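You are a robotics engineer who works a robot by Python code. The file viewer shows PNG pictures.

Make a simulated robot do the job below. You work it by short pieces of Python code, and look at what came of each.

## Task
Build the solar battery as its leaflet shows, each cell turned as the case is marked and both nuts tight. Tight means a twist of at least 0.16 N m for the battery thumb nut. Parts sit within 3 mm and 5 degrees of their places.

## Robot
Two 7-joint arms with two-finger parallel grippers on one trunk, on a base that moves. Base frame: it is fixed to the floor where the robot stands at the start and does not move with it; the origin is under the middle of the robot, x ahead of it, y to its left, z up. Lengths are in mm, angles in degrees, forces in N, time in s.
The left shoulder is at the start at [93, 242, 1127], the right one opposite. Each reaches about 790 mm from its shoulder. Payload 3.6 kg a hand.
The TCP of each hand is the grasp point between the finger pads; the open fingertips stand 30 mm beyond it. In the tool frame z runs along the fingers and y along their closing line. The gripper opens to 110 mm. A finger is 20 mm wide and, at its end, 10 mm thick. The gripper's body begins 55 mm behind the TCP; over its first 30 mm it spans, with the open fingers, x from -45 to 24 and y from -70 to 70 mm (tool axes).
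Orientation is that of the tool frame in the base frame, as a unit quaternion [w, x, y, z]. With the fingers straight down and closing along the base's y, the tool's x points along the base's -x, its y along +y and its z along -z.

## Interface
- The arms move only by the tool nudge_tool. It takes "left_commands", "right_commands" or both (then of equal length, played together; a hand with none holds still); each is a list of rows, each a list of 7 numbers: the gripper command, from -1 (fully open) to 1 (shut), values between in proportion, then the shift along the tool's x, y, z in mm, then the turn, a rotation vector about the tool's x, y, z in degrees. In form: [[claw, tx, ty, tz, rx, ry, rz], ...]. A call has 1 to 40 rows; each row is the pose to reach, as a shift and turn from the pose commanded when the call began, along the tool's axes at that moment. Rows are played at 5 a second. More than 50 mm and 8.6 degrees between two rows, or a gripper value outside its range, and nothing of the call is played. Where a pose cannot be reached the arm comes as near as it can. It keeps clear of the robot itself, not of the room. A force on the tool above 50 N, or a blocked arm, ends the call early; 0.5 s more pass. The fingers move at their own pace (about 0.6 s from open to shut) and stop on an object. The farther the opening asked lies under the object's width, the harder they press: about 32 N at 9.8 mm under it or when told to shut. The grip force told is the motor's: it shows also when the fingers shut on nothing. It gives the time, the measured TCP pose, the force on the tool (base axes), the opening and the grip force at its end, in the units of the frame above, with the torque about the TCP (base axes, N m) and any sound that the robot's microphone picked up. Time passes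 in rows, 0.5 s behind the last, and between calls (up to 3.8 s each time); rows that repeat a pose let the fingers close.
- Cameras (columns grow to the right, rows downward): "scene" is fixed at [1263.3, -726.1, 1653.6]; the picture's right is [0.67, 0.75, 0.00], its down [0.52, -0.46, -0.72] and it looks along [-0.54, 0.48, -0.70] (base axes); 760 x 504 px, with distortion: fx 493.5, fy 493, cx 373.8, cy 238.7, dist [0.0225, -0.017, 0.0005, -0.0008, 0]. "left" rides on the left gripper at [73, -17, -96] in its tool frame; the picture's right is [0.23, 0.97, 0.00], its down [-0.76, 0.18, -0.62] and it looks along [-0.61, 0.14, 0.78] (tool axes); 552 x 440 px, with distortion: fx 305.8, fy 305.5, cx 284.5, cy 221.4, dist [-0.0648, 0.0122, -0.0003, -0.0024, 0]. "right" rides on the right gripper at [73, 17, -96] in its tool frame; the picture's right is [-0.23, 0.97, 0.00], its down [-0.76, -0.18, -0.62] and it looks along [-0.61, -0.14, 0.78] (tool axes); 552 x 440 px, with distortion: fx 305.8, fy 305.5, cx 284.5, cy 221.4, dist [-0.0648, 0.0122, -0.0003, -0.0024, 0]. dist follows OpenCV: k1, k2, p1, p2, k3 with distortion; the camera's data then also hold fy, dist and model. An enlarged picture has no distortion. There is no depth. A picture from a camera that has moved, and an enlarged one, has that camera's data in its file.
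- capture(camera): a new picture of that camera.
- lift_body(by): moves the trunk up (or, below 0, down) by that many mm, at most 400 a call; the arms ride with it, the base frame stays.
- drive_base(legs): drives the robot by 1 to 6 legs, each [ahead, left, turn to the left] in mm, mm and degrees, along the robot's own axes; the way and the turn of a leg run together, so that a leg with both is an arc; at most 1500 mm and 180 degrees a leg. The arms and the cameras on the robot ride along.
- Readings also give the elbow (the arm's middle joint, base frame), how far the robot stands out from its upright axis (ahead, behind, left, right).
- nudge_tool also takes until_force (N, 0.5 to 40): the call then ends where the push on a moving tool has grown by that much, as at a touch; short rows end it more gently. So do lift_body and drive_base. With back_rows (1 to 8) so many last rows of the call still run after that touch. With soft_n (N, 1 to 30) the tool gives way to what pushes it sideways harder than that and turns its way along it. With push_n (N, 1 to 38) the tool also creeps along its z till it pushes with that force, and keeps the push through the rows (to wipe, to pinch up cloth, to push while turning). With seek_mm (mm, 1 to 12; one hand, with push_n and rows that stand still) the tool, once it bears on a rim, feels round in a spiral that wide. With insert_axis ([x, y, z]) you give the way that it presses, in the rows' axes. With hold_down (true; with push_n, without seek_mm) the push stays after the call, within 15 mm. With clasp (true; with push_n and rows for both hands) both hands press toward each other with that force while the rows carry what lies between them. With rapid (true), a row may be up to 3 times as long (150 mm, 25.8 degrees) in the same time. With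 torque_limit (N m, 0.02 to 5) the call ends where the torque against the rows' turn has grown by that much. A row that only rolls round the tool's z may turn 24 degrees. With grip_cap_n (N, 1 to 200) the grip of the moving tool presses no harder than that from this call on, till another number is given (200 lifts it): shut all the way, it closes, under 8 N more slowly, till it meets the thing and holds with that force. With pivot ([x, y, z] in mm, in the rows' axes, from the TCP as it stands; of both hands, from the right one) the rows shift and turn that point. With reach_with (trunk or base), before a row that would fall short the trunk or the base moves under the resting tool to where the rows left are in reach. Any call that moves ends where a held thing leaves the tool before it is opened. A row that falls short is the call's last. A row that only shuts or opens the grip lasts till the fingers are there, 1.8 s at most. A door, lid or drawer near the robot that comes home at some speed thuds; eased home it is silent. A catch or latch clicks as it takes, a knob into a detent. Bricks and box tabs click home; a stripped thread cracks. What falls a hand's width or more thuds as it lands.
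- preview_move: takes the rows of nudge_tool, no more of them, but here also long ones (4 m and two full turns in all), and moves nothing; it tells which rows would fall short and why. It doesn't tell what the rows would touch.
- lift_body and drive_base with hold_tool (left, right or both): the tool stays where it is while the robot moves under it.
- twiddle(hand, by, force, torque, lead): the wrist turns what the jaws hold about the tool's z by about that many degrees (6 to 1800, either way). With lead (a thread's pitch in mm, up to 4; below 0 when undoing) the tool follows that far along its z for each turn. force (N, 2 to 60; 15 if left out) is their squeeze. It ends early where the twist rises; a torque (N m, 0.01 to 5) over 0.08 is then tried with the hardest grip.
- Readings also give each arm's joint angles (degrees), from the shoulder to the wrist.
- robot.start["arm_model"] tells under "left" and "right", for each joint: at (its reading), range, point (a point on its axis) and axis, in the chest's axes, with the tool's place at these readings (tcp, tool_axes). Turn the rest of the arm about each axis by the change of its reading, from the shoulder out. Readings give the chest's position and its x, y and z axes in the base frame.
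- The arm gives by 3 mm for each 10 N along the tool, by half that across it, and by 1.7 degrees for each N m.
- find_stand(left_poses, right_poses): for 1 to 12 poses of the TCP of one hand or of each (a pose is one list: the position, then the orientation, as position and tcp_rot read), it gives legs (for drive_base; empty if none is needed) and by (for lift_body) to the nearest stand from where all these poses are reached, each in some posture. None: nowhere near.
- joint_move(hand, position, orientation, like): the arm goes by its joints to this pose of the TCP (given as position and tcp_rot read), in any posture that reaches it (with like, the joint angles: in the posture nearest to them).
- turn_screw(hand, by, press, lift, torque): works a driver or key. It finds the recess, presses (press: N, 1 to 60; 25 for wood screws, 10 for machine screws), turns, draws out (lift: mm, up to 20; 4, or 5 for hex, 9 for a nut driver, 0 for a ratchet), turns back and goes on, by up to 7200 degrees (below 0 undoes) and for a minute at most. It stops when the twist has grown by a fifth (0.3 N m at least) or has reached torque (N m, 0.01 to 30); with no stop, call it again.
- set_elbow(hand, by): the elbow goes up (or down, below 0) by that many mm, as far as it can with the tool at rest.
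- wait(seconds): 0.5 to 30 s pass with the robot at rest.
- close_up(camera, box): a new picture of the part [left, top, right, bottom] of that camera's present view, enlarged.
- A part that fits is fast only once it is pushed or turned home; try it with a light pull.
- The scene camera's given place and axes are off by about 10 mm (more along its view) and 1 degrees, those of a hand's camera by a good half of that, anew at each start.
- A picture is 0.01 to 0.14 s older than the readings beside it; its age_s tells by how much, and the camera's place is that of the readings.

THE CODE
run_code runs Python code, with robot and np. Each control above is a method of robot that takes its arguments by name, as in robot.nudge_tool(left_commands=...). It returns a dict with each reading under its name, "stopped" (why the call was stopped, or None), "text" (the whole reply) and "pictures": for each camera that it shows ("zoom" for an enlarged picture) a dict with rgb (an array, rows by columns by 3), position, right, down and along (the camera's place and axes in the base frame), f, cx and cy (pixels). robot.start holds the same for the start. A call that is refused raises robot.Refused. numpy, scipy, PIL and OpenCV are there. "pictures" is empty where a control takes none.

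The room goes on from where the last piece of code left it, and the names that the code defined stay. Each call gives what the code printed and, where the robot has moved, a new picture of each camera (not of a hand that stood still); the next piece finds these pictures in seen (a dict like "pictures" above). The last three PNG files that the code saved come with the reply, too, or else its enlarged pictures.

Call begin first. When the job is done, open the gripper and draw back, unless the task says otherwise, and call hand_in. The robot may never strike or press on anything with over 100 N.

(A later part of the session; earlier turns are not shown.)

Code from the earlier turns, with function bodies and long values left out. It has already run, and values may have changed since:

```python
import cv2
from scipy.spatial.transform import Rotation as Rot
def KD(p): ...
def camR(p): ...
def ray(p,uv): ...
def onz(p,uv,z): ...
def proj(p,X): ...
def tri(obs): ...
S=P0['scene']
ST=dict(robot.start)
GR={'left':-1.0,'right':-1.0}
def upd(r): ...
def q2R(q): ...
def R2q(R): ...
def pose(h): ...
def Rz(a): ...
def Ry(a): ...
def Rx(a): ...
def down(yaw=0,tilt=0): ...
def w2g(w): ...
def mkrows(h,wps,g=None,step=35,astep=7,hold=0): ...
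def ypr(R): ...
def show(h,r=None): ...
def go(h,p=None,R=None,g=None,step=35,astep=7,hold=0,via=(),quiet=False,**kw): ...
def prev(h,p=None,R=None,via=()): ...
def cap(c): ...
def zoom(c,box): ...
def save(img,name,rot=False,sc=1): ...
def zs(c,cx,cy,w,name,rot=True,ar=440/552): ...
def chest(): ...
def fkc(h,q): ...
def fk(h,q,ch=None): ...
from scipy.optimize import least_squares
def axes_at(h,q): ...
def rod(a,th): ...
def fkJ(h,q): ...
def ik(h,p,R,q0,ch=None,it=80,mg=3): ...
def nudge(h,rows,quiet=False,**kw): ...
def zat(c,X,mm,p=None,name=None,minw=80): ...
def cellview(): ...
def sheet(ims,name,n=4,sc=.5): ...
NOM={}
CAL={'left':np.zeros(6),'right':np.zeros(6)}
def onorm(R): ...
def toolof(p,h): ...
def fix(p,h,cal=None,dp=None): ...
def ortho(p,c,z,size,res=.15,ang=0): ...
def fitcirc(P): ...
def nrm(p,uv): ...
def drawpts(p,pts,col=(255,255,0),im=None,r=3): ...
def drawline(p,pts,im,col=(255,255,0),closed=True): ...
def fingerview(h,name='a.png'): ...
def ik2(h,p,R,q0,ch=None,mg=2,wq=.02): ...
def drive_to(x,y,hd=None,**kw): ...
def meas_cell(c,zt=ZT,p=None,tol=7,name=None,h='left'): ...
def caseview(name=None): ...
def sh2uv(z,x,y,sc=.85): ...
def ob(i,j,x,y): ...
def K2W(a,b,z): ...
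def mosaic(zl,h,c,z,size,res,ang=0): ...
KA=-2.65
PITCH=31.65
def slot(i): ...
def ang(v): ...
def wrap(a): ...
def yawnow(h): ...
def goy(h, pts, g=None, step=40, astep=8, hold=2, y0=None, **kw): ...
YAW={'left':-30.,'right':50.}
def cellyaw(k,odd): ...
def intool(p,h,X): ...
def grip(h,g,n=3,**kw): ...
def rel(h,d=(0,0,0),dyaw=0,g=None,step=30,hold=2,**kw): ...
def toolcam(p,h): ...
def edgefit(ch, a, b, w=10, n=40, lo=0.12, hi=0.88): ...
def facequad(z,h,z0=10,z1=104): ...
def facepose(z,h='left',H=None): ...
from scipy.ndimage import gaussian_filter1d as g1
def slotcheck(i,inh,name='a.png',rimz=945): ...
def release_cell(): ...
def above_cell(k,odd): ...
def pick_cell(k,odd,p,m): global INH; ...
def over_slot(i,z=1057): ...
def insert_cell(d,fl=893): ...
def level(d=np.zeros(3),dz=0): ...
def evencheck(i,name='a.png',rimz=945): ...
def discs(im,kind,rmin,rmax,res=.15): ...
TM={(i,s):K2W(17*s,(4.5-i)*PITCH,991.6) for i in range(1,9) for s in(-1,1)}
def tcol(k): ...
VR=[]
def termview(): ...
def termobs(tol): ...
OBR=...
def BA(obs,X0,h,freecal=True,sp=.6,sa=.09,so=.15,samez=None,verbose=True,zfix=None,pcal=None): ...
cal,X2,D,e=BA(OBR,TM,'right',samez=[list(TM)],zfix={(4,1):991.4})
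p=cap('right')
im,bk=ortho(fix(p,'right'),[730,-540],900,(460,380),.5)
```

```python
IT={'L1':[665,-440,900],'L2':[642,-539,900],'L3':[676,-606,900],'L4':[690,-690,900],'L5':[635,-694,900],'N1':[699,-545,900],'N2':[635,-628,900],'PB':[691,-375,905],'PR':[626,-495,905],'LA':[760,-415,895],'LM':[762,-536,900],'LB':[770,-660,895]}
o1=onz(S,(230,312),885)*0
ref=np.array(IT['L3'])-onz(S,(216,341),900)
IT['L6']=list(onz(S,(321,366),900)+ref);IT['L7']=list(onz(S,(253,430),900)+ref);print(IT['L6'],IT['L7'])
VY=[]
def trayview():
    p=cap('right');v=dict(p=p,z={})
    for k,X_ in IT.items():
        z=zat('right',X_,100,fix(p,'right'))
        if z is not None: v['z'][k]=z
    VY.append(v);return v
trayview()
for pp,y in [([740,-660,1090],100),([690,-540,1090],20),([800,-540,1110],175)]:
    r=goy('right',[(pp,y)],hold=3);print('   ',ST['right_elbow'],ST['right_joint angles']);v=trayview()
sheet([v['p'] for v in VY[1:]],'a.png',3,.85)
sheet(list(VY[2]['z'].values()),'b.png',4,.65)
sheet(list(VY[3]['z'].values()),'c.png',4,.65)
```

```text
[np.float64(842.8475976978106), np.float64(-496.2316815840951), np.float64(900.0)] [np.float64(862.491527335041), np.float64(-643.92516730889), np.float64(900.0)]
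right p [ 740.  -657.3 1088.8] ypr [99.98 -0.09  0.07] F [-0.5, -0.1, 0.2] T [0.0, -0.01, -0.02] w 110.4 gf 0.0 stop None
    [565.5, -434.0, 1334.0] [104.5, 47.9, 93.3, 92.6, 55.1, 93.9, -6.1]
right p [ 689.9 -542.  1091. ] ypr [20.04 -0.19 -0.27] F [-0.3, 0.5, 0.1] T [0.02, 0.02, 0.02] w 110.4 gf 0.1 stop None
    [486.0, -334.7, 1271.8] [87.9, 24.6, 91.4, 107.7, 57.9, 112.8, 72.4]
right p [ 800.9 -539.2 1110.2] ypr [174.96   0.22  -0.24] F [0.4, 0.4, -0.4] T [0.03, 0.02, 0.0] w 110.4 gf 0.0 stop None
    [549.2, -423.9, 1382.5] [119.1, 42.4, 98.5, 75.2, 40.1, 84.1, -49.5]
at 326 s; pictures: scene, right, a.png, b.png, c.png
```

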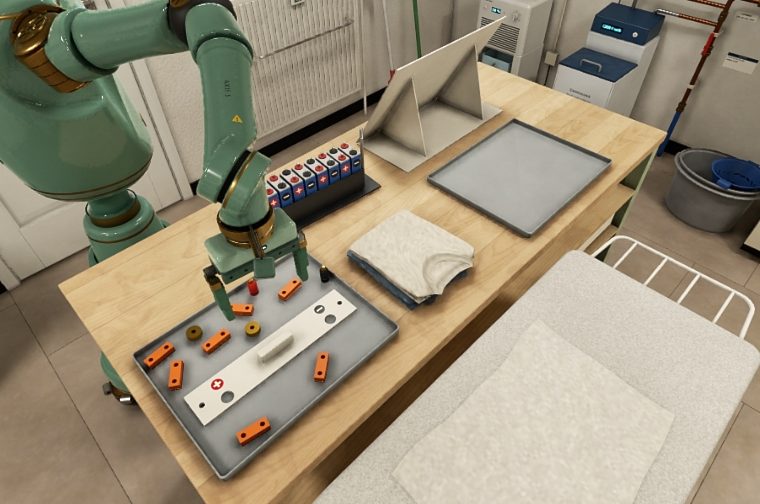

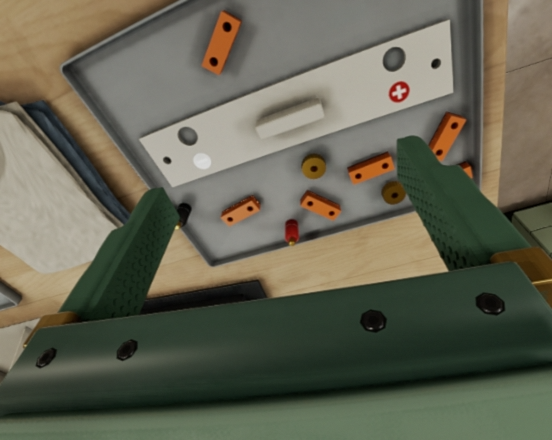

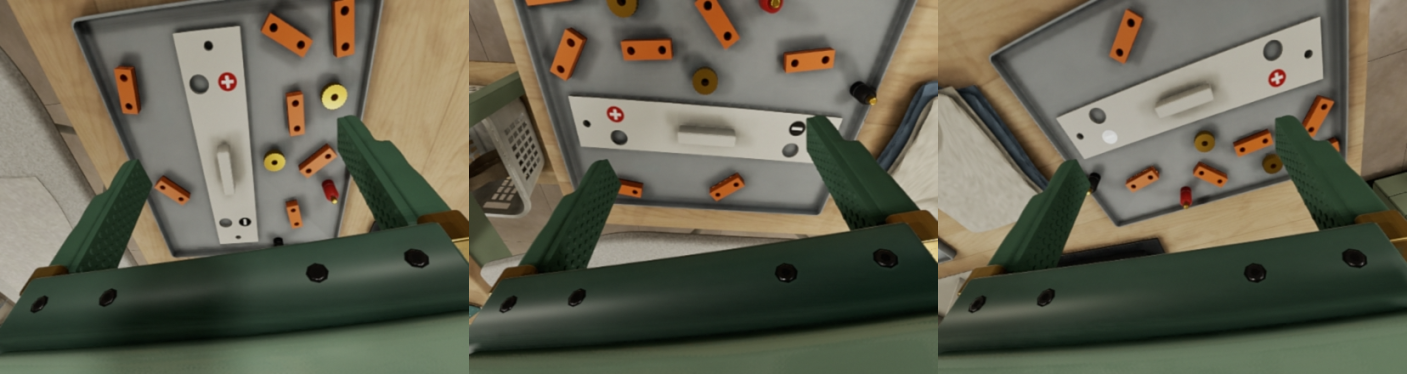

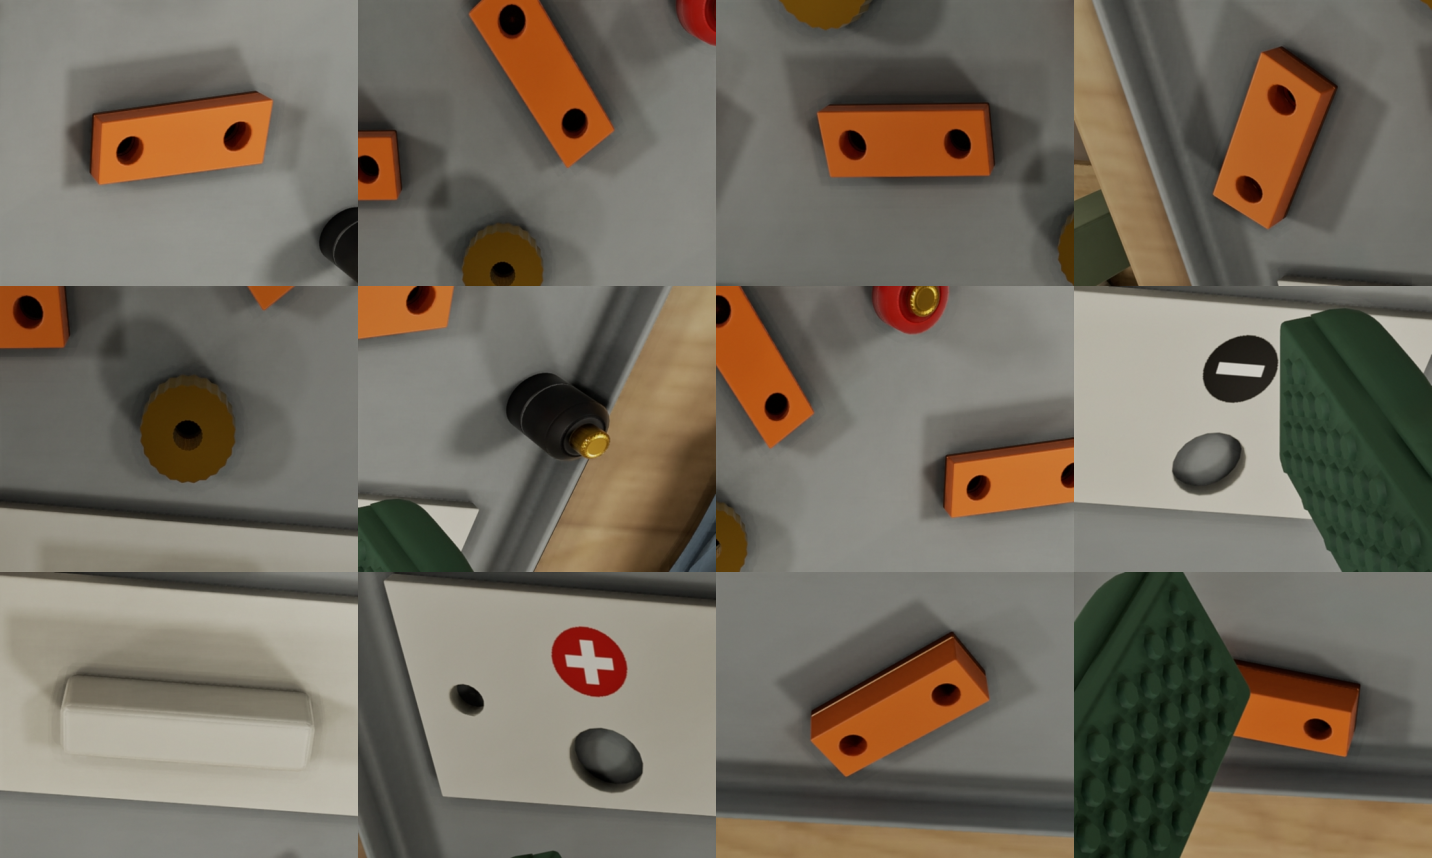

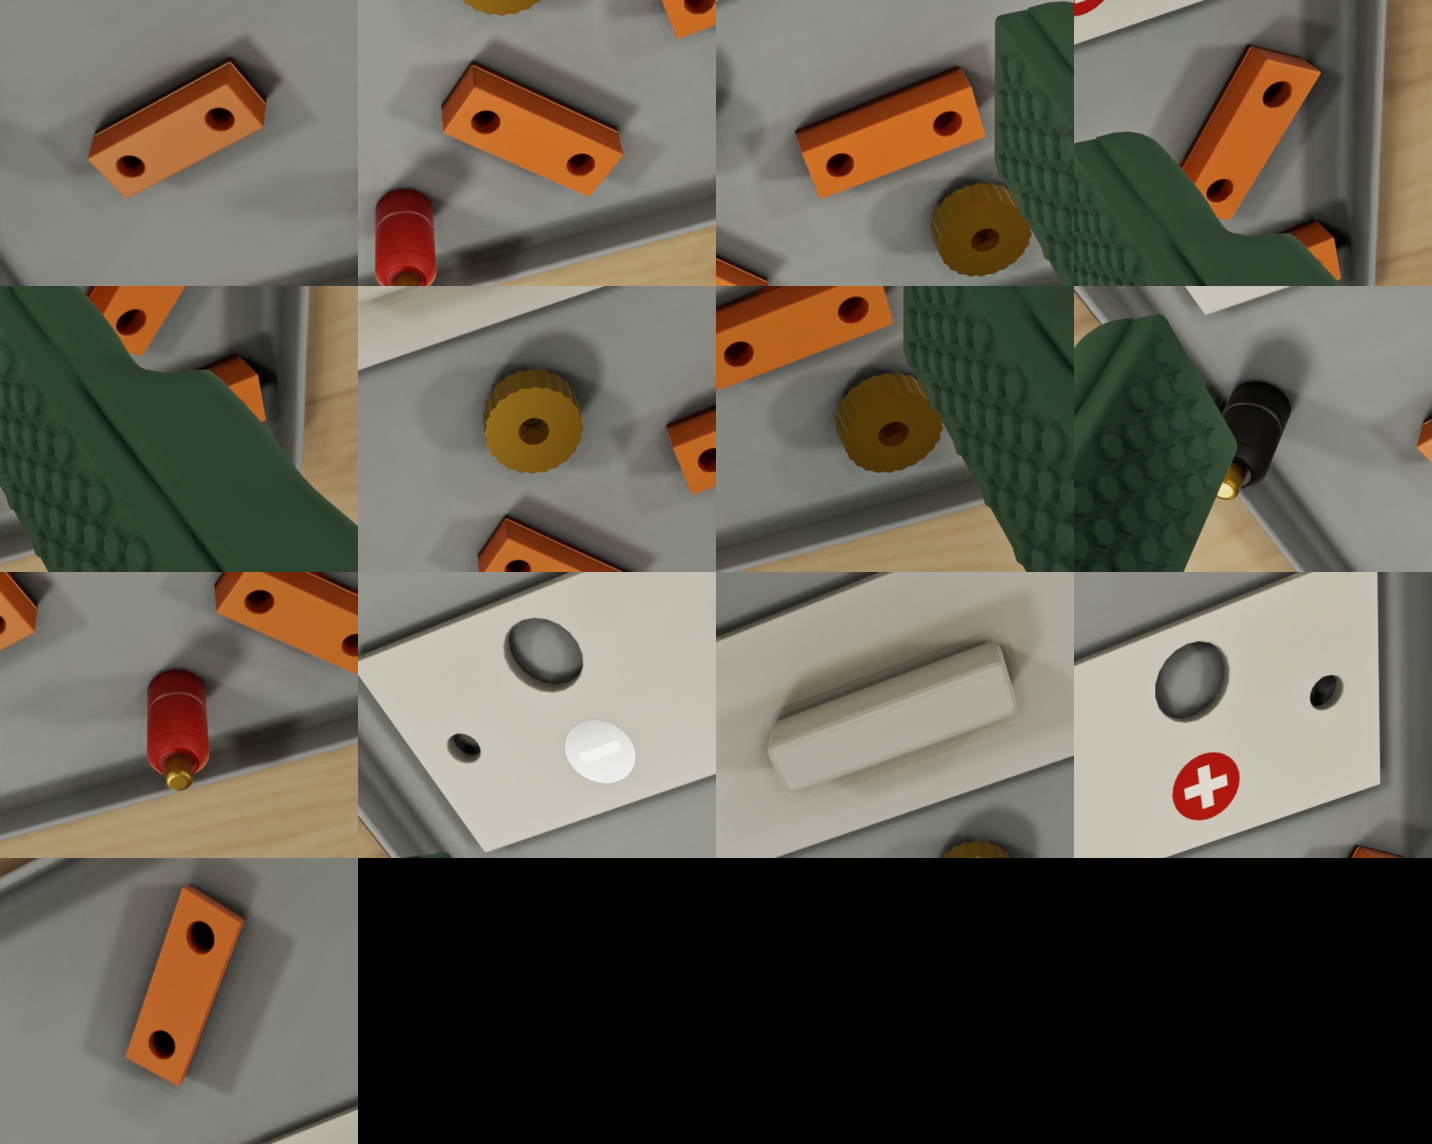

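```python
def holes(im,res=.15,rmin=3,rmax=5):
    f=cv2.GaussianBlur(im,(0,0),1).astype(float);R_=f[...,0]
    org=(R_>1.3*f[...,1])&(f[...,1]>1.25*f[...,2])&(R_>70)
    if org.sum()<500: return []
    top=np.percentile(R_[org],70);m=((R_>.78*top)&(R_>1.2*f[...,1])).astype(np.uint8);out=[]
    cs,hi=cv2.findContours(m,cv2.RETR_CCOMP,cv2.CHAIN_APPROX_NONE)
    for c,h_ in zip(cs,hi[0]):
        if h_[3]<0 or len(c)*res<15: continue
        x,q=fitcirc(c[:,0].astype(float))
        if rmin<x[2]*res<rmax and q>.7: out.append((x,q))
    return out
XL={};OBL=[];rs=[]
for vi,v in enumerate(VY):
    for k in [k for k in v['z'] if k[0]=='L' and k[1].isdigit()]:
        z=v['z'][k];zf=fix(z,'right');im,bk=ortho(zf,IT[k],900,90)
        for x,q in holes(im):
            Xw=bk(x)
            if np.linalg.norm(Xw-IT[k])>32: continue
            c=[kk for kk in XL if kk[0]==k and np.linalg.norm(XL[kk]-Xw)<10]
            kk=c[0] if c else (k,len([1 for kk in XL if kk[0]==k]))
            XL.setdefault(kk,Xw);OBL.append((100+vi,kk,z,proj(zf,Xw)[0]));rs.append(x[2]*.15)
print(len(OBL),np.median(rs),list(XL))
XA=dict(TM);XA.update(XL)
cal,X2,D,e=BA(OBR+OBL,XA,'right',samez=[list(TM),list(XL)],zfix={(4,1):991.4});CAL['right']=cal
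for k in TM: TM[k]=X2[k]
LK={}
for k in sorted({kk[0] for kk in XL}):
    LK[k]=np.array([X2[k,0],X2[k,1]]);d=LK[k][0]-LK[k][1];print(k,LK[k].mean(0),np.linalg.norm(d).round(2),round(ang(d),1))
print(TM[4,1])
```

```text
45 4.146173730124212 [('L1', 0), ('L1', 1), ('L2', 0), ('L2', 1), ('L3', 0), ('L3', 1), ('L4', 0), ('L4', 1), ('L5', 0), ('L5', 1), ('L6', 0), ('L6', 1), ('L7', 0), ('L7', 1)]
cal [ 0.94  3.52  1.73  0.26 -0.51 -0.15] +- [0.67 0.64 1.2  0.05 0.06 0.28] med err 0.059 n>0.6 0 of 149
L1 [ 663.85 -438.07  897.62] 31.79 104.3
L2 [ 640.79 -537.73  897.61] 31.78 -136.2
L3 [ 674.94 -605.81  897.61] 31.78 97.6
L4 [ 689.32 -689.8   897.61] 31.78 149.4
L5 [ 633.51 -694.2   897.6 ] 31.77 100.8
L6 [ 845.36 -496.53  897.59] 31.8 133.3
L7 [ 864.28 -644.01  897.61] 31.81 -97.6
[ 496.09 -225.17  991.36]
at 326 s; pictures: none, as the robot has not moved
```

```python
ZL=897.6
def linkyaw(k): 
    a=ang(LK[k][0]-LK[k][1]);return (a-10)%180+10
def meas_link(c,zt=ZL,p=None,name=None,tol=6):
    p=p or cap('right');z=zat('right',np.mean(c,0),80,fix(p,'right'));zf=fix(z,'right');im,bk=ortho(zf,np.mean(c,0),zt,70);out=[];hs=holes(im)
    for j in(0,1):
        ds=[(np.linalg.norm(bk(x)[:2]-c[j][:2]),x) for x,q in hs];ds=[d for d in ds if d[0]<tol]
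        if ds:
            x=min(ds,key=lambda d:d[0])[1];out.append(bk(x));cv2.circle(im,(int(x[0]),int(x[1])),int(x[2]),(255,255,0),1)
        else: out.append(np.full(3,np.nan))
    if name: save(im,name)
    return np.array(out)
k='L1';c=LK[k].mean(0);yw=linkyaw(k)
r=goy('right',[([700,-470,1050],yw+10),([c[0],c[1],965],yw)],g=w2g(28),hold=3);print(ST['right_elbow'],ST['right_joint angles'])
p=cap('right');m=meas_link(LK[k],p=p,name='a.png');print(m-LK[k],intool(p,'right',m))
```

```text
right p [ 661.2 -437.4  964.8] ypr [104.22  -0.04   0.32] F [0.4, 1.1, 0.1] T [0.01, 0.02, 0.0] w 28.0 gf 0.0 stop None
[429.0, -301.0, 1258.2] [89.3, 13.3, 113.1, 102.2, 75.5, 82.7, 15.5]
[[ 0.61  1.03 -0.02]
 [ 0.58  1.07 -0.01]] [[-15.27  -3.53  66.93]
 [ 16.48  -3.5   66.95]]
at 329 s; pictures: scene, right, a.png
```

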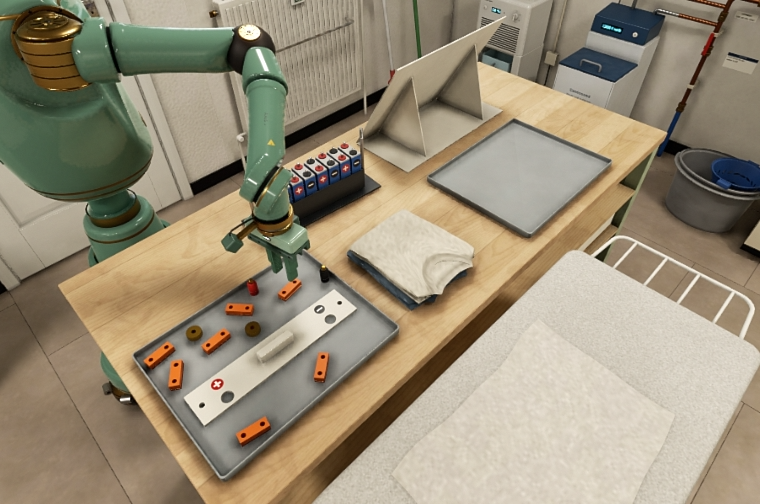

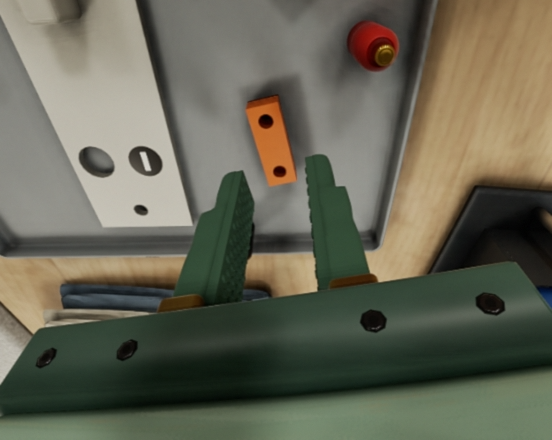

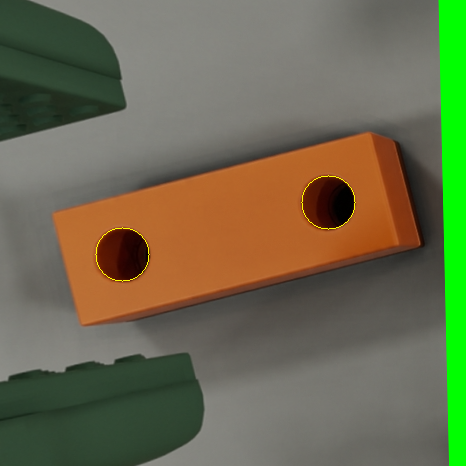

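```python
T,R=toolof(p,'right');p0,R0=pose('right');xy=p0[:2]+m.mean(0)[:2]-T[:2]
r=go('right',[*xy,932],down(yw),via=[([*xy,962],down(yw))],step=15,hold=3)
p=cap('right');m=meas_link(LK[k],p=p);t=intool(p,'right',m);print(t)
t=t.mean(0);assert abs(t[:2]).max()<2.5
r=nudge('right',[[GR['right'],t[0],t[1],z,0,0,0] for z in [0,4,8]+list(np.arange(9,22,1.))],until_force=3)
p=cap('right');m=meas_link(LK[k],p=p,name='a.png');print(intool(p,'right',m),toolof(p,'right')[0])
```

```text
right p [ 666.7 -438.   932.9] ypr [104.38  -0.07  -0.09] F [0.2, -0.6, -1.5] T [0.02, -0.01, 0.0] w 28.0 gf 0.1 stop None
[[-15.32   0.78  34.2 ]
 [ 16.29   0.86  34.21]]
right p [ 664.7 -439.1  914.2] ypr [104.38   0.     0.  ] F [-0.3, 0.2, 1.3] T [-0.01, 0.03, 0.01] w 28.0 gf 0.0 stop stopped in row 16 (right hand): the force on the tool changed by as much as was asked; the commanded pose now lies on the row's line, as far along as the tool got
  >> stopped in row 16 (right hand): the force on the tool changed by as much as was asked; the commanded pose now lies on the row's line, as far along as the tool got
[[-15.77   0.84  15.9 ]
 [ 15.93   0.91  15.9 ]] [ 663.88 -438.26  913.5 ]
at 334 s; pictures: scene, right, a.png
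```

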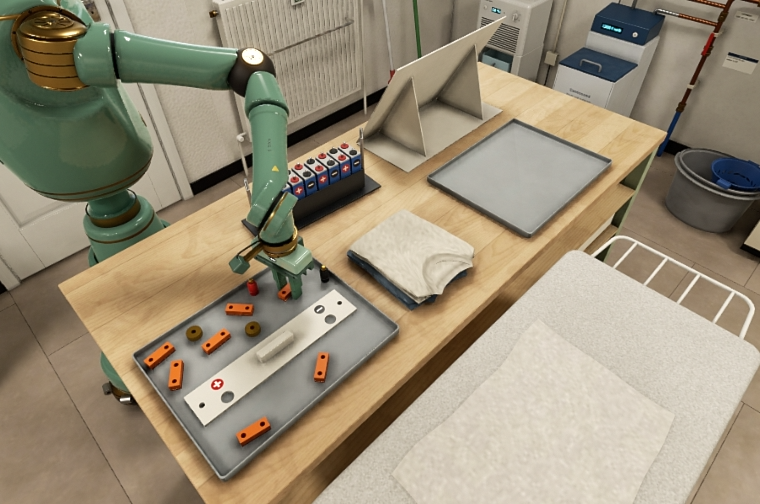

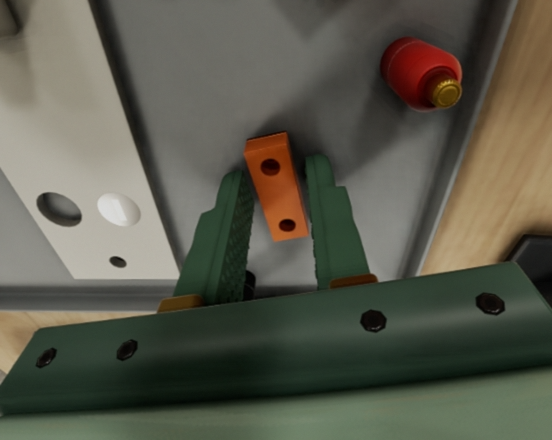

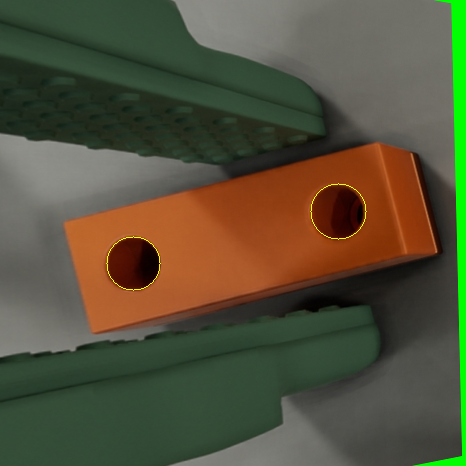

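```python
def toolortho(z,h,c,tz,size,res=.1):
    # flat view of the plane tool-z = tz; returns picture and back-map in tool axes
    tc=toolcam(z,h);F=np.diag([-1.,1,-1]);o=dict(tc)
    for k_ in('position','right','down','along'): o[k_]=F@tc[k_]
    im,bk=ortho(o,[-c[0],c[1]],-tz,size,res);return im,(lambda uv:F@bk(uv))
def link_inhand(tz=20,name=None):
    z=zs('right',275,190,150,None)
    for it in range(2):
        im,bk=toolortho(z,'right',[0,0],tz,64,.1);hs=holes(im,.1);assert len(hs)==2,len(hs)
        P=np.array(sorted([bk(x) for x,q in hs],key=lambda v:v[0]));s=np.linalg.norm(P[0]-P[1]);cz=toolcam(z,'right')['position'][2]
        tz0=tz;P0_=P;tz=cz+(tz-cz)*31.75/s
        if it==0: print('at assumed z',tz0,P.ravel(),'spacing',round(s,2),'r',[round(x[2]*.1,2) for x,q in hs])
    if name: save(im,name)
    print('by spacing',P.ravel());return P
r=nudge('right',[[GR['right'],0,.8,-4,0,0,0]]*3)
p=cap('right');m=meas_link(LK[k],p=p);t0=intool(p,'right',m);print(t0)
r=grip('right',1.0)
r=rel('right',[0,0,60],step=20,hold=3)
LH=link_inhand(20,'a.png')
```

```text
right p [ 664.6 -438.2  917.7] ypr [104.38   0.02  -0.16] F [-0.8, 0.1, 1.6] T [-0.01, 0.02, 0.01] w 28.0 gf 0.0 stop None
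[[-16.15   0.    20.25]
 [ 15.55   0.08  20.24]]
right p [ 664.3 -438.5  917.5] ypr [104.38   0.16   0.02] F [0.6, 0.6, 0.3] T [-0.06, 0.02, -0.02] w 16.9 gf 32.5 stop None
right p [ 664.1 -438.4  977.9] ypr [104.38   0.07   0.09] F [0.3, -0.3, -0.1] T [0.01, 0.0, -0.01] w 16.9 gf 32.0 stop None
Traceback (most recent call last):
  File "code73", line 20, in <module>
    LH=link_inhand(20,'a.png')
  File "code73", line 10, in link_inhand
    im,bk=toolortho(z,'right',[0,0],tz,64,.1);hs=holes(im,.1);assert len(hs)==2,len(hs)
                                                                     ^^^^^^^^^^
AssertionError: 0
at 338 s; pictures: scene, right, 575_zoom.png, 578_zoom.png
```

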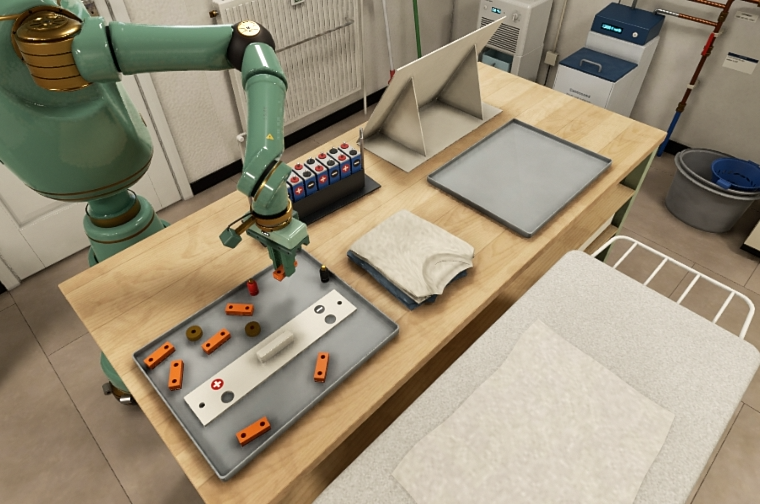

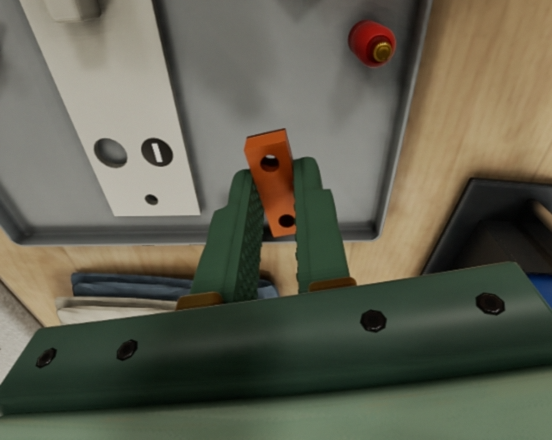

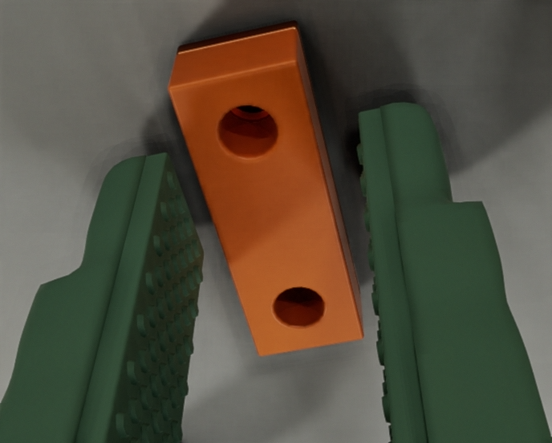

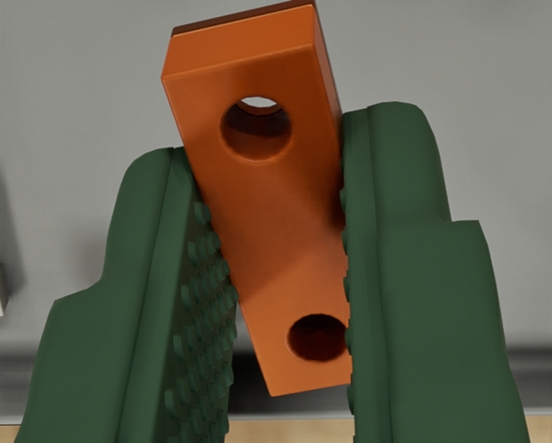

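```python
def ringfit(ch,c0,r0,w,sign=1,fixr=False,its=3,valid=None):
    c=np.array(c0,float);r=r0;ch=cv2.GaussianBlur(ch.astype(np.float32),(0,0),1.2);th=np.radians(np.arange(0,360,4))
    for it in range(its):
        s=np.arange(r0-w,r0+w,.5);U=(c[0]+np.cos(th)[:,None]*s).astype(np.float32);V=(c[1]+np.sin(th)[:,None]*s).astype(np.float32)
        pr=cv2.remap(ch,U,V,cv2.INTER_LINEAR);g=sign*np.gradient(g1(pr,2,axis=1),axis=1);i=g.argmax(1);n=np.arange(len(th));P=np.c_[U[n,i],V[n,i]].astype(float)
        ok=np.ones(len(th),bool) if valid is None else cv2.remap(valid.astype(np.float32),U,V,cv2.INTER_LINEAR).min(1)>.5
        if ok.sum()<20: return c,r,0
        P=P[ok];f=least_squares(lambda x:np.r_[np.linalg.norm(P-x[:2],axis=1)-(r0 if fixr else x[2]),.01*(x[2]-r0)],np.r_[c,r],loss='cauchy',f_scale=1.)
        c=f.x[:2];r=f.x[2];w=max(w*.6,6)
    return c,r,np.sum(abs(f.fun[:-1])<1.6)/len(th)
def t2px(X,c,size,res): return np.array([(size/res-1)/2-(X[1]-c[1])/res,(size/res-1)/2+(X[0]-c[0])/res])
def link_inhand(t0,name=None):
    z=zs('right',275,190,150,None);tz=t0[:,2].mean();im,bk=toolortho(z,'right',[0,0],tz,64,.1);f=im.astype(float)
    val=cv2.erode((f[...,1]<f[...,0]+8).astype(np.uint8),np.ones((3,3)));P=[];qs=[]
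    for t in sorted(t0,key=lambda v:v[0]):
        c,r,q=ringfit(np.log(f[...,0]+20),t2px([t[0],0],[0,0],64,.1),41,14,valid=val);P.append(bk(c));qs.append((round(r*.1,2),round(q,2)))
        cv2.circle(im,(int(c[0]),int(c[1])),int(r),(255,255,0),1)
    P=np.array(P);print('in hand',P.ravel(),'spacing',np.linalg.norm(P[0]-P[1]).round(2),qs)
    if name: save(im,name)
    return P
LH=link_inhand(t0,'a.png')
def locate(p=None,keys=None,name=None,verbose=True):
    # corrects the tool pose by the terminals in view; returns T,R in the frame of TM
    p=p or cap('right');pf=fix(p,'right');ob=[];T,R=toolof(p,'right');ims=[]
    for i in range(1,9,2):
        cen=(TM[i,1]+TM[i+1,-1])/2;ks=[k for k in TM if k[0] in(i,i+1) and k in FREE]
        ks=[k for k in ks if 8<proj(pf,TM[k])[0][0]<544 and 8<proj(pf,TM[k])[0][1]<290]
        if not ks: continue
        uv=proj(pf,np.array([TM[k] for k in ks]));cc=(uv.max(0)+uv.min(0))/2;z=zs('right',cc[0],cc[1],min(400,max(np.ptp(uv[:,0])+70,np.ptp(uv[:,1])*1.26+90)),None);zf=fix(z,'right')
        im,bk=ortho(zf,cen,cen[2],80)
        for kind in('red','black'):
            for x,q in discs(im,kind,9.0,10.3):
                k=min([k for k in TM if tcol(k)==kind],key=lambda k:np.linalg.norm(TM[k]-bk(x)))
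                if q>.66 and k in ks and np.linalg.norm(TM[k]-bk(x))<4: ob.append((k,nrm(z,proj(zf,bk(x))[0])));cv2.circle(im,(int(x[0]),int(x[1])),int(x[2]),(255,255,0),2)
        ims.append(cv2.resize(im,(552,440)))
    if name and ims: sheet(ims,name,len(ims),.6)
    if not ob: print('no terminals seen');return T,R,0
    tc=toolcam(p,'right');Xs=np.array([TM[o[0]] for o in ob]);N=np.array([o[1] for o in ob]);p0,R0=pose('right');Tm=(T+p0)/2;Rm=onorm(2*R+R0)
    def res(x):
        Rv=Rot.from_rotvec(np.radians(x[3:])).as_matrix()@Rm;c=((Xs-Tm-x[:3])@Rv-tc['position'])@camR(tc)
        return np.r_[((c[:,:2]-N*c[:,2:])/.15).ravel(),x/[1.5,1.5,.5,.08,.08,.15]]
    s=least_squares(res,np.zeros(6),loss='soft_l1',f_scale=2)
    if verbose: print('locate',[o[0] for o in ob],s.x,'max res',(abs(s.fun[:-6]).max()*.15).round(2))
    return Tm+s.x[:3],Rot.from_rotvec(np.radians(s.x[3:])).as_matrix()@Rm,len(ob)
FREE=set(TM)
def over_link(i,s,z=1050):
    c=(TM[i,s]+TM[i+1,s])/2;yw=ang(TM[i,s]-TM[i+1,s]);p0=pose('right')[0]
    goy('right',[([p0[0],p0[1],1090],None),([580,max(c[1]-40,-380),1100],yw),([c[0],c[1],1095],yw)],hold=0,quiet=True)
    go('right',[c[0],c[1],z],down(yw),step=20,hold=3);print(ST['right_joint angles'])
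over_link(1,1)
T,R,n=locate(name='b.png')
```

```text
in hand [-16.69   0.39  20.25  15.09   0.24  20.25] spacing 31.78 [(np.float64(4.0), np.float64(0.83)), (np.float64(3.98), np.float64(0.82))]
right p [ 498.7 -147.8 1051.4] ypr [87.16 -0.08 -0.08] F [0.4, 0.6, -0.6] T [0.02, -0.03, 0.0] w 16.8 gf 31.7 stop None
[89.0, -23.0, 92.5, 84.7, 62.2, 102.5, 80.5]
locate [(1, -1), (2, -1), (3, -1), (3, 1)] [ 0.23 -0.28  0.35 -0.    0.01  0.03] max res 0.29
at 342 s; pictures: scene, right, a.png, b.png
```

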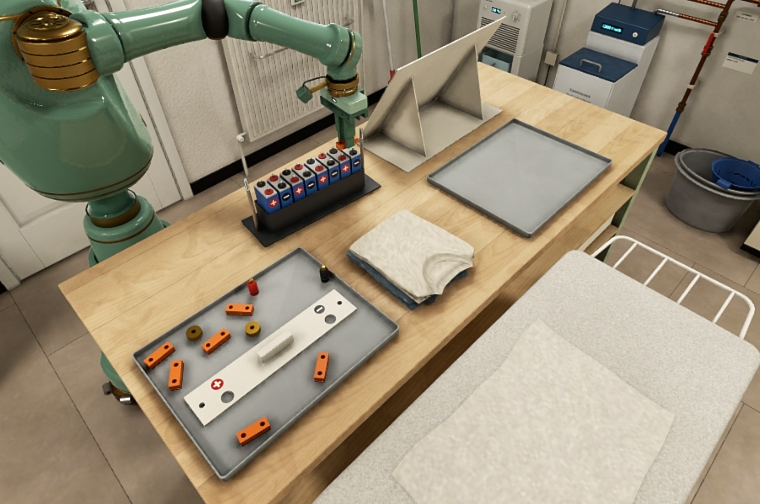

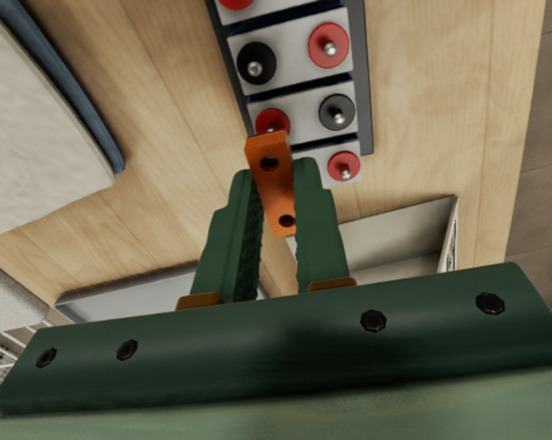

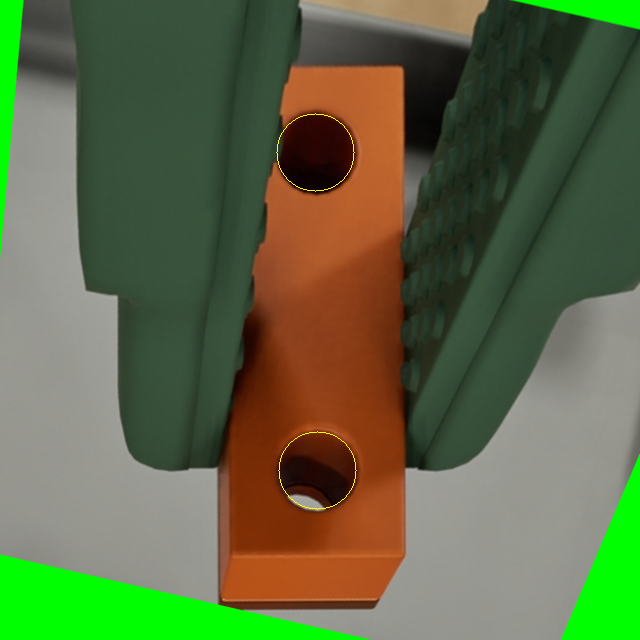

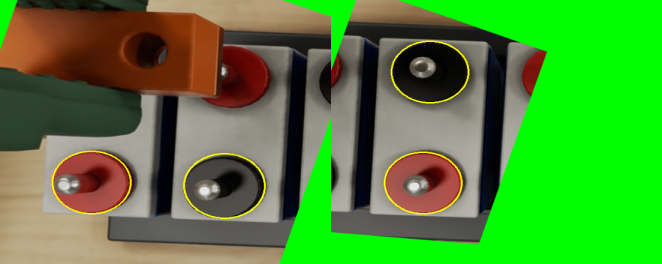

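```python
def link_err(i,s,T,R):
    B=T+(LH+[0,0,14])@R.T;tg=np.array([TM[i,s],TM[i+1,s]])
    if np.linalg.norm(B[0,:2]-tg[0,:2])>np.linalg.norm(B[0,:2]-tg[1,:2]): tg=tg[::-1]
    d=(tg-B).mean(0);dy=wrap(ang(tg[0]-tg[1])-ang(B[0]-B[1]));print('need',d[:2],'dyaw',round(dy,2),'link bottom z',B[:,2]);return np.r_[d[:2],0],dy,B[:,2].mean()
def align_link(i,s,zb=1008.5,name=None,tol=.35):
    for it in range(4):
        T,R,n=locate(name=name,verbose=it==0);assert n>=2;d,dy,z=link_err(i,s,T,R)
        if it and np.linalg.norm(d)<tol and abs(dy)<.6: break
        if it<3: rel('right',d+[0,0,zb-z if it==0 else 0],dy if abs(dy)>.3 else 0,step=10,hold=3,quiet=True)
    return d,z
d,z=align_link(1,1,name='b.png')
p0,R0=pose('right')
r=go('right',p0+d+[0,0,989-z],R0,via=[(p0+d,R0)],step=1.5,until_force=4)
T,R,n=locate();link_err(1,1,T,R);zz=zs('right',285,170,200,'a.png',False)
```

```text
locate [(1, -1), (2, -1), (3, -1), (3, 1)] [ 0.23 -0.28  0.38 -0.    0.01  0.03] max res 0.27
need [ 0.28 -0.3 ] dyaw -0.16 link bottom z [1017.39 1017.34]
need [0.3  0.05] dyaw -0.14 link bottom z [1007.84 1007.8 ]
right p [ 501.6 -146.4 1027. ] ypr [87.16 -0.   -0.16] F [-0.9, -0.3, 1.2] T [-0.05, -0.03, -0.01] w 16.8 gf 31.9 stop stopped in row 14 (right hand): the force on the tool changed by as much as was asked; the commanded pose now lies on the row's line, as far along as the tool got
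  >> stopped in row 14 (right hand): the force on the tool changed by as much as was asked; the commanded pose now lies on the row's line, as far along as the tool got
locate [(1, -1), (2, -1), (3, -1), (3, 1)] [-0.21 -0.33  0.78 -0.01  0.01  0.05] max res 0.51
need [-0.22 -0.71] dyaw -0.16 link bottom z [992.51 992.53]
at 347 s; pictures: scene, right, b.png, a.png
```

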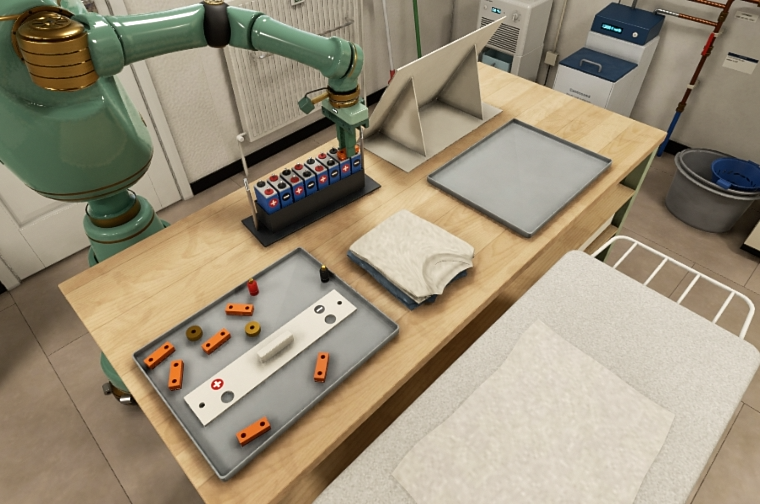

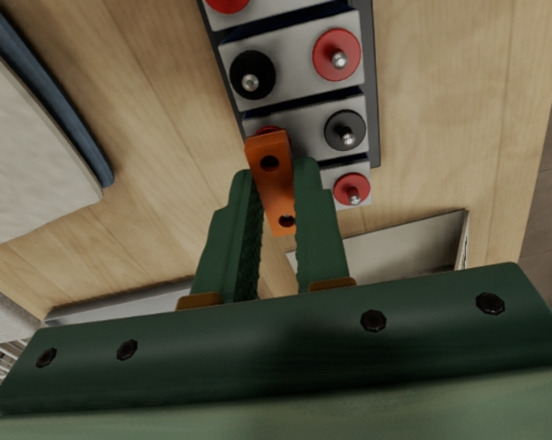

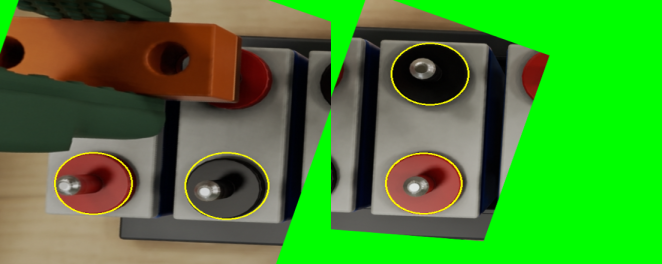

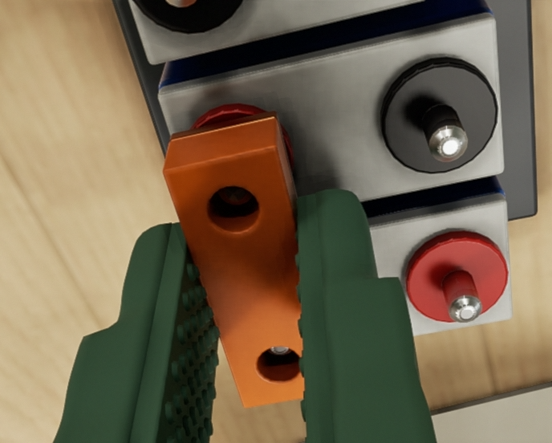

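```python
r=nudge('right',[[1,0,0,z,0,0,0] for z in(.7,1.4,2.1,2.8,2.8,2.8,2.8)])
T,R,n=locate();link_err(1,1,T,R);LH2=link_inhand(t0);print(r['text'][-300:])
```

```text
right p [ 501.3 -146.5 1027. ] ypr [87.16 -0.   -0.16] F [0.6, -0.4, 4.6] T [-0.16, -0.01, 0.02] w 16.8 gf 32.0 stop None
locate [(1, -1), (2, -1), (3, -1), (3, 1)] [-0.19 -0.33  0.97 -0.01  0.01  0.1 ] max res 0.47
need [ 0.02 -0.61] dyaw -0.22 link bottom z [992.68 992.71]
in hand [-16.61   0.37  20.25  15.05   0.27  20.25] spacing 31.66 [(np.float64(3.94), np.float64(0.81)), (np.float64(3.9), np.float64(0.88))]
about the tool's z of: [100.0, -280.0]
trunk travel left (down, up): [-409.0, 354.0]
robot x, y, heading: [43.2, -588.4, 81.7]
stands out: [559.0, 314.0, 461.0, 445.0]
chest position: [46.8, -563.7, 1295.4]
chest axes: [[0.1462, 0.9869, -0.0678], [-0.9892, 0.1465, -0.0003], [0.0097, 0.0671, 0.9977]]
at 348 s; pictures: scene, 602_zoom.png, 603_zoom.png, 604_zoom.png
```

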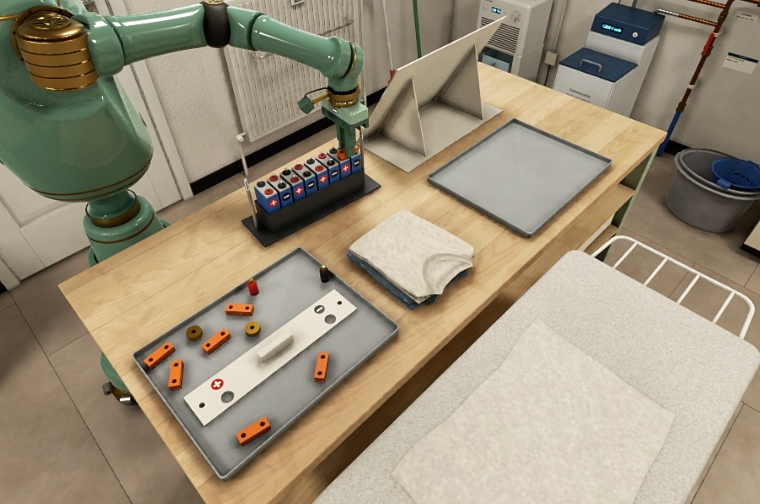

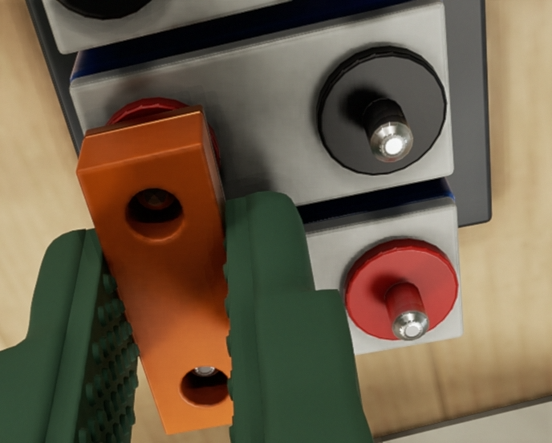

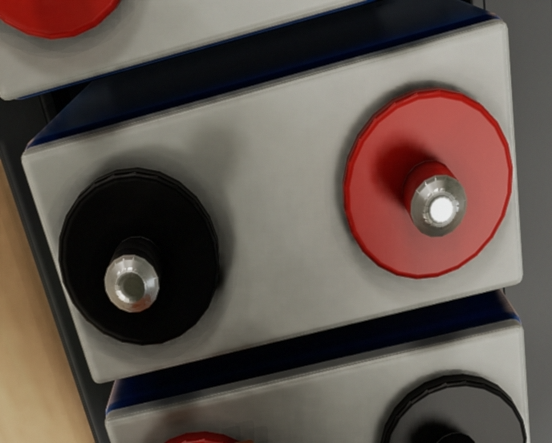

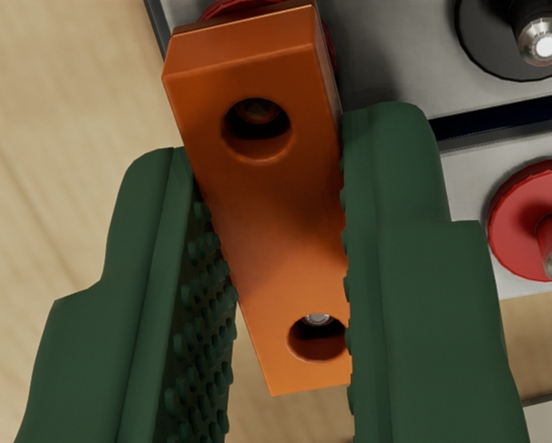

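```python
r=nudge('right',[[1,0,0,z,0,0,0] for z in(.8,1.6,2.4,2.4,2.4,2.4)])
T,R,n=locate();link_err(1,1,T,R)
ims=[]
for vi in(0,1,3,6):
    z=VR[vi]['z'][3];zf=fix(z,'right',dp=D[vi]);im,bk=ortho(zf,TM[3,-1],992.4,36,.1);cv2.circle(im,(180,180),95,(255,255,0),1);cv2.drawMarker(im,(180,180),(255,255,0));ims.append(im)
    print(vi,zf['position']-TM[3,-1])
save(np.hstack(ims),'a.png')
```

```text
right p [ 501.3 -146.5 1027. ] ypr [87.16 -0.   -0.16] F [0.2, -0.5, 12.6] T [-0.16, 0.05, 0.02] w 16.8 gf 31.9 stop None
locate [(1, -1), (2, -1), (3, -1), (3, 1)] [-0.18 -0.28  0.88 -0.02  0.01  0.1 ] max res 0.53
need [ 0.06 -0.64] dyaw -0.23 link bottom z [992.57 992.6 ]
0 [   0.78 -190.91  272.58]
1 [-66.26 -83.14 243.16]
3 [ 110.17 -112.03  242.21]
6 [ 39.81  76.05 243.07]
at 349 s; pictures: scene, a.png
```

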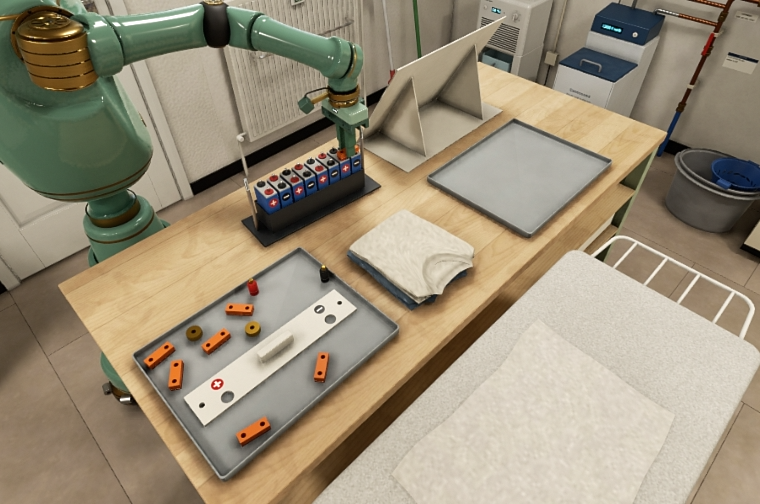

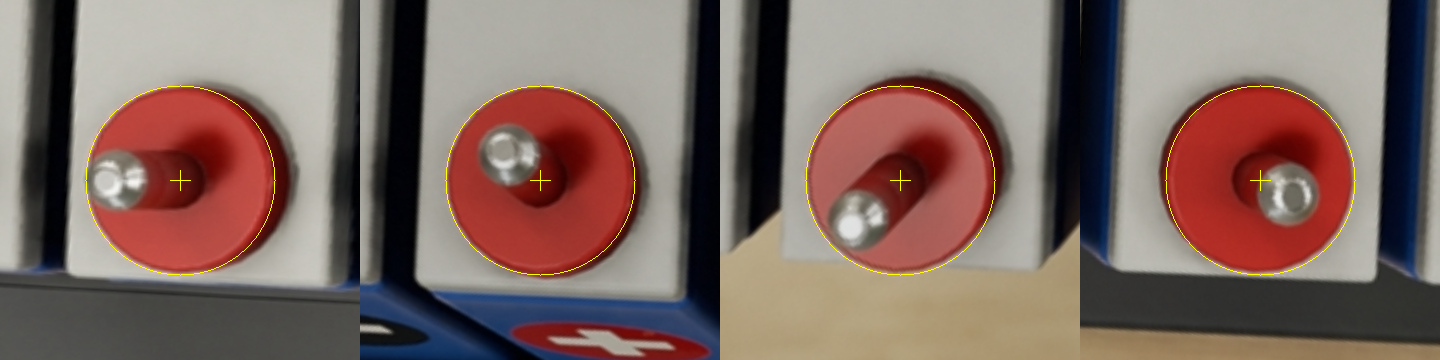

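```python
def release_link(i,s,back=1.0,w=23):
    nudge('right',[[1,0,0,-back,0,0,0]]*2+[[w2g(w),0,0,-back,0,0,0]]*3,quiet=True);show('right')
    rel('right',[0,0,18],step=6,hold=0,quiet=True);rel('right',[0,0,50],hold=1,quiet=True);FREE.discard((i,s));FREE.discard((i+1,s))
def above_link(k,w=27,yw=None):
    c=LK[k].mean(0);yw=linkyaw(k) if yw is None else yw;y0=YAW['right'];p0=pose('right')[0]
    goy('right',[([590,min(p0[1],-200),1100],None),([c[0],c[1],1030],yw),([c[0],c[1],968],yw)],g=w2g(w),hold=3);print(ST['right_elbow'],ST['right_joint angles'])
    p=cap('right');m=meas_link(LK[k],p=p);print(k,(m-LK[k]).ravel());return p,m,yw
def pick_link(k,p,m,yw,dx=0):
    global LH,t0
    m=np.where(np.isnan(m),LK[k],m);T,R=toolof(p,'right');p0,R0=pose('right');xy=p0[:2]+m.mean(0)[:2]-T[:2]+(R@[dx,0,0])[:2]
    go('right',[*xy,934],down(yw),via=[([*xy,962],down(yw))],step=15,hold=3,quiet=True)
    p=cap('right');m=meas_link(LK[k],p=p);t=intool(p,'right',m);print('at 934',t.ravel())
    t=t.mean(0)+[dx,0,0];assert abs(t[:2]).max()<3.5
    dz=(t[2]+pose('right')[0][2]-ZL)/2-20
    r=nudge('right',[[GR['right'],t[0],t[1],z,0,0,0] for z in [0,0]+list(np.linspace(3,dz,5))+[dz]*2],until_force=4);assert not r['stopped']
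    p=cap('right');m=meas_link(LK[k],p=p);t0=intool(p,'right',m);t0[:,2]=(t0[:,2]+pose('right')[0][2]-ZL)/2;print('at grasp',t0.ravel())
    if np.isnan(t0).any(): t0=np.array([[-15.9-dx,0,20],[15.9-dx,0,20]])
    grip('right',1.0);assert 15<ST['right_gripper_width']<19
    rel('right',[0,0,60],step=20,hold=3,quiet=True);LH=link_inhand(t0,'a.png')
    s=np.linalg.norm(LH[0]-LH[1]);cz=toolcam(p,'right')['position'];tz=cz[2]+(LH[0,2]-cz[2])*31.75/s;tz=(tz+LH[0,2])/2
    LH=cz+(LH-cz)*(tz-cz[2])/(LH[0,2]-cz[2]);print('LH',LH.ravel())
release_link(1,1,back=3.5)
p,m,yw=above_link('L2')
pick_link('L2',p,m,yw)
```

```text
right p [ 502.1 -144.8 1024.4] ypr [87.24  0.16 -0.17] F [0.2, -0.2, -0.8] T [0.01, 0.02, -0.03] w 23.0 gf 0.1 stop None
right p [ 640.1 -539.   966.6] ypr [43.79 -0.09  0.21] F [-0.3, -0.3, -0.8] T [0.0, -0.02, 0.0] w 26.8 gf 0.0 stop None
[457.7, -326.3, 1217.1] [79.7, 18.7, 111.0, 113.4, 79.5, 97.4, 52.1]
L2 [-0.01  0.93 -0.01 -0.06  0.86 -0.02]
at 934 [ 15.57  -0.19  37.21 -16.28  -0.13  37.03]
right p [ 642.2 -537.1  917.9] ypr [43.9   0.23 -0.28] F [0.3, 0.7, -0.8] T [-0.02, 0.0, 0.01] w 26.8 gf 0.1 stop None
at grasp [ 16.16   0.47  20.62 -15.79   0.53  20.54]
right p [ 642.4 -536.8  917.7] ypr [43.9   0.23 -0.28] F [0.7, -0.5, -0.2] T [-0.03, -0.03, 0.0] w 16.6 gf 32.6 stop None
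in hand [-15.7    0.19  20.58  16.23   0.22  20.58] spacing 31.93 [(np.float64(4.03), np.float64(0.87)), (np.float64(4.0), np.float64(0.82))]
LH [-15.45   0.25  20.26  16.39   0.28  20.26]
at 362 s; pictures: scene, right, a.png
```

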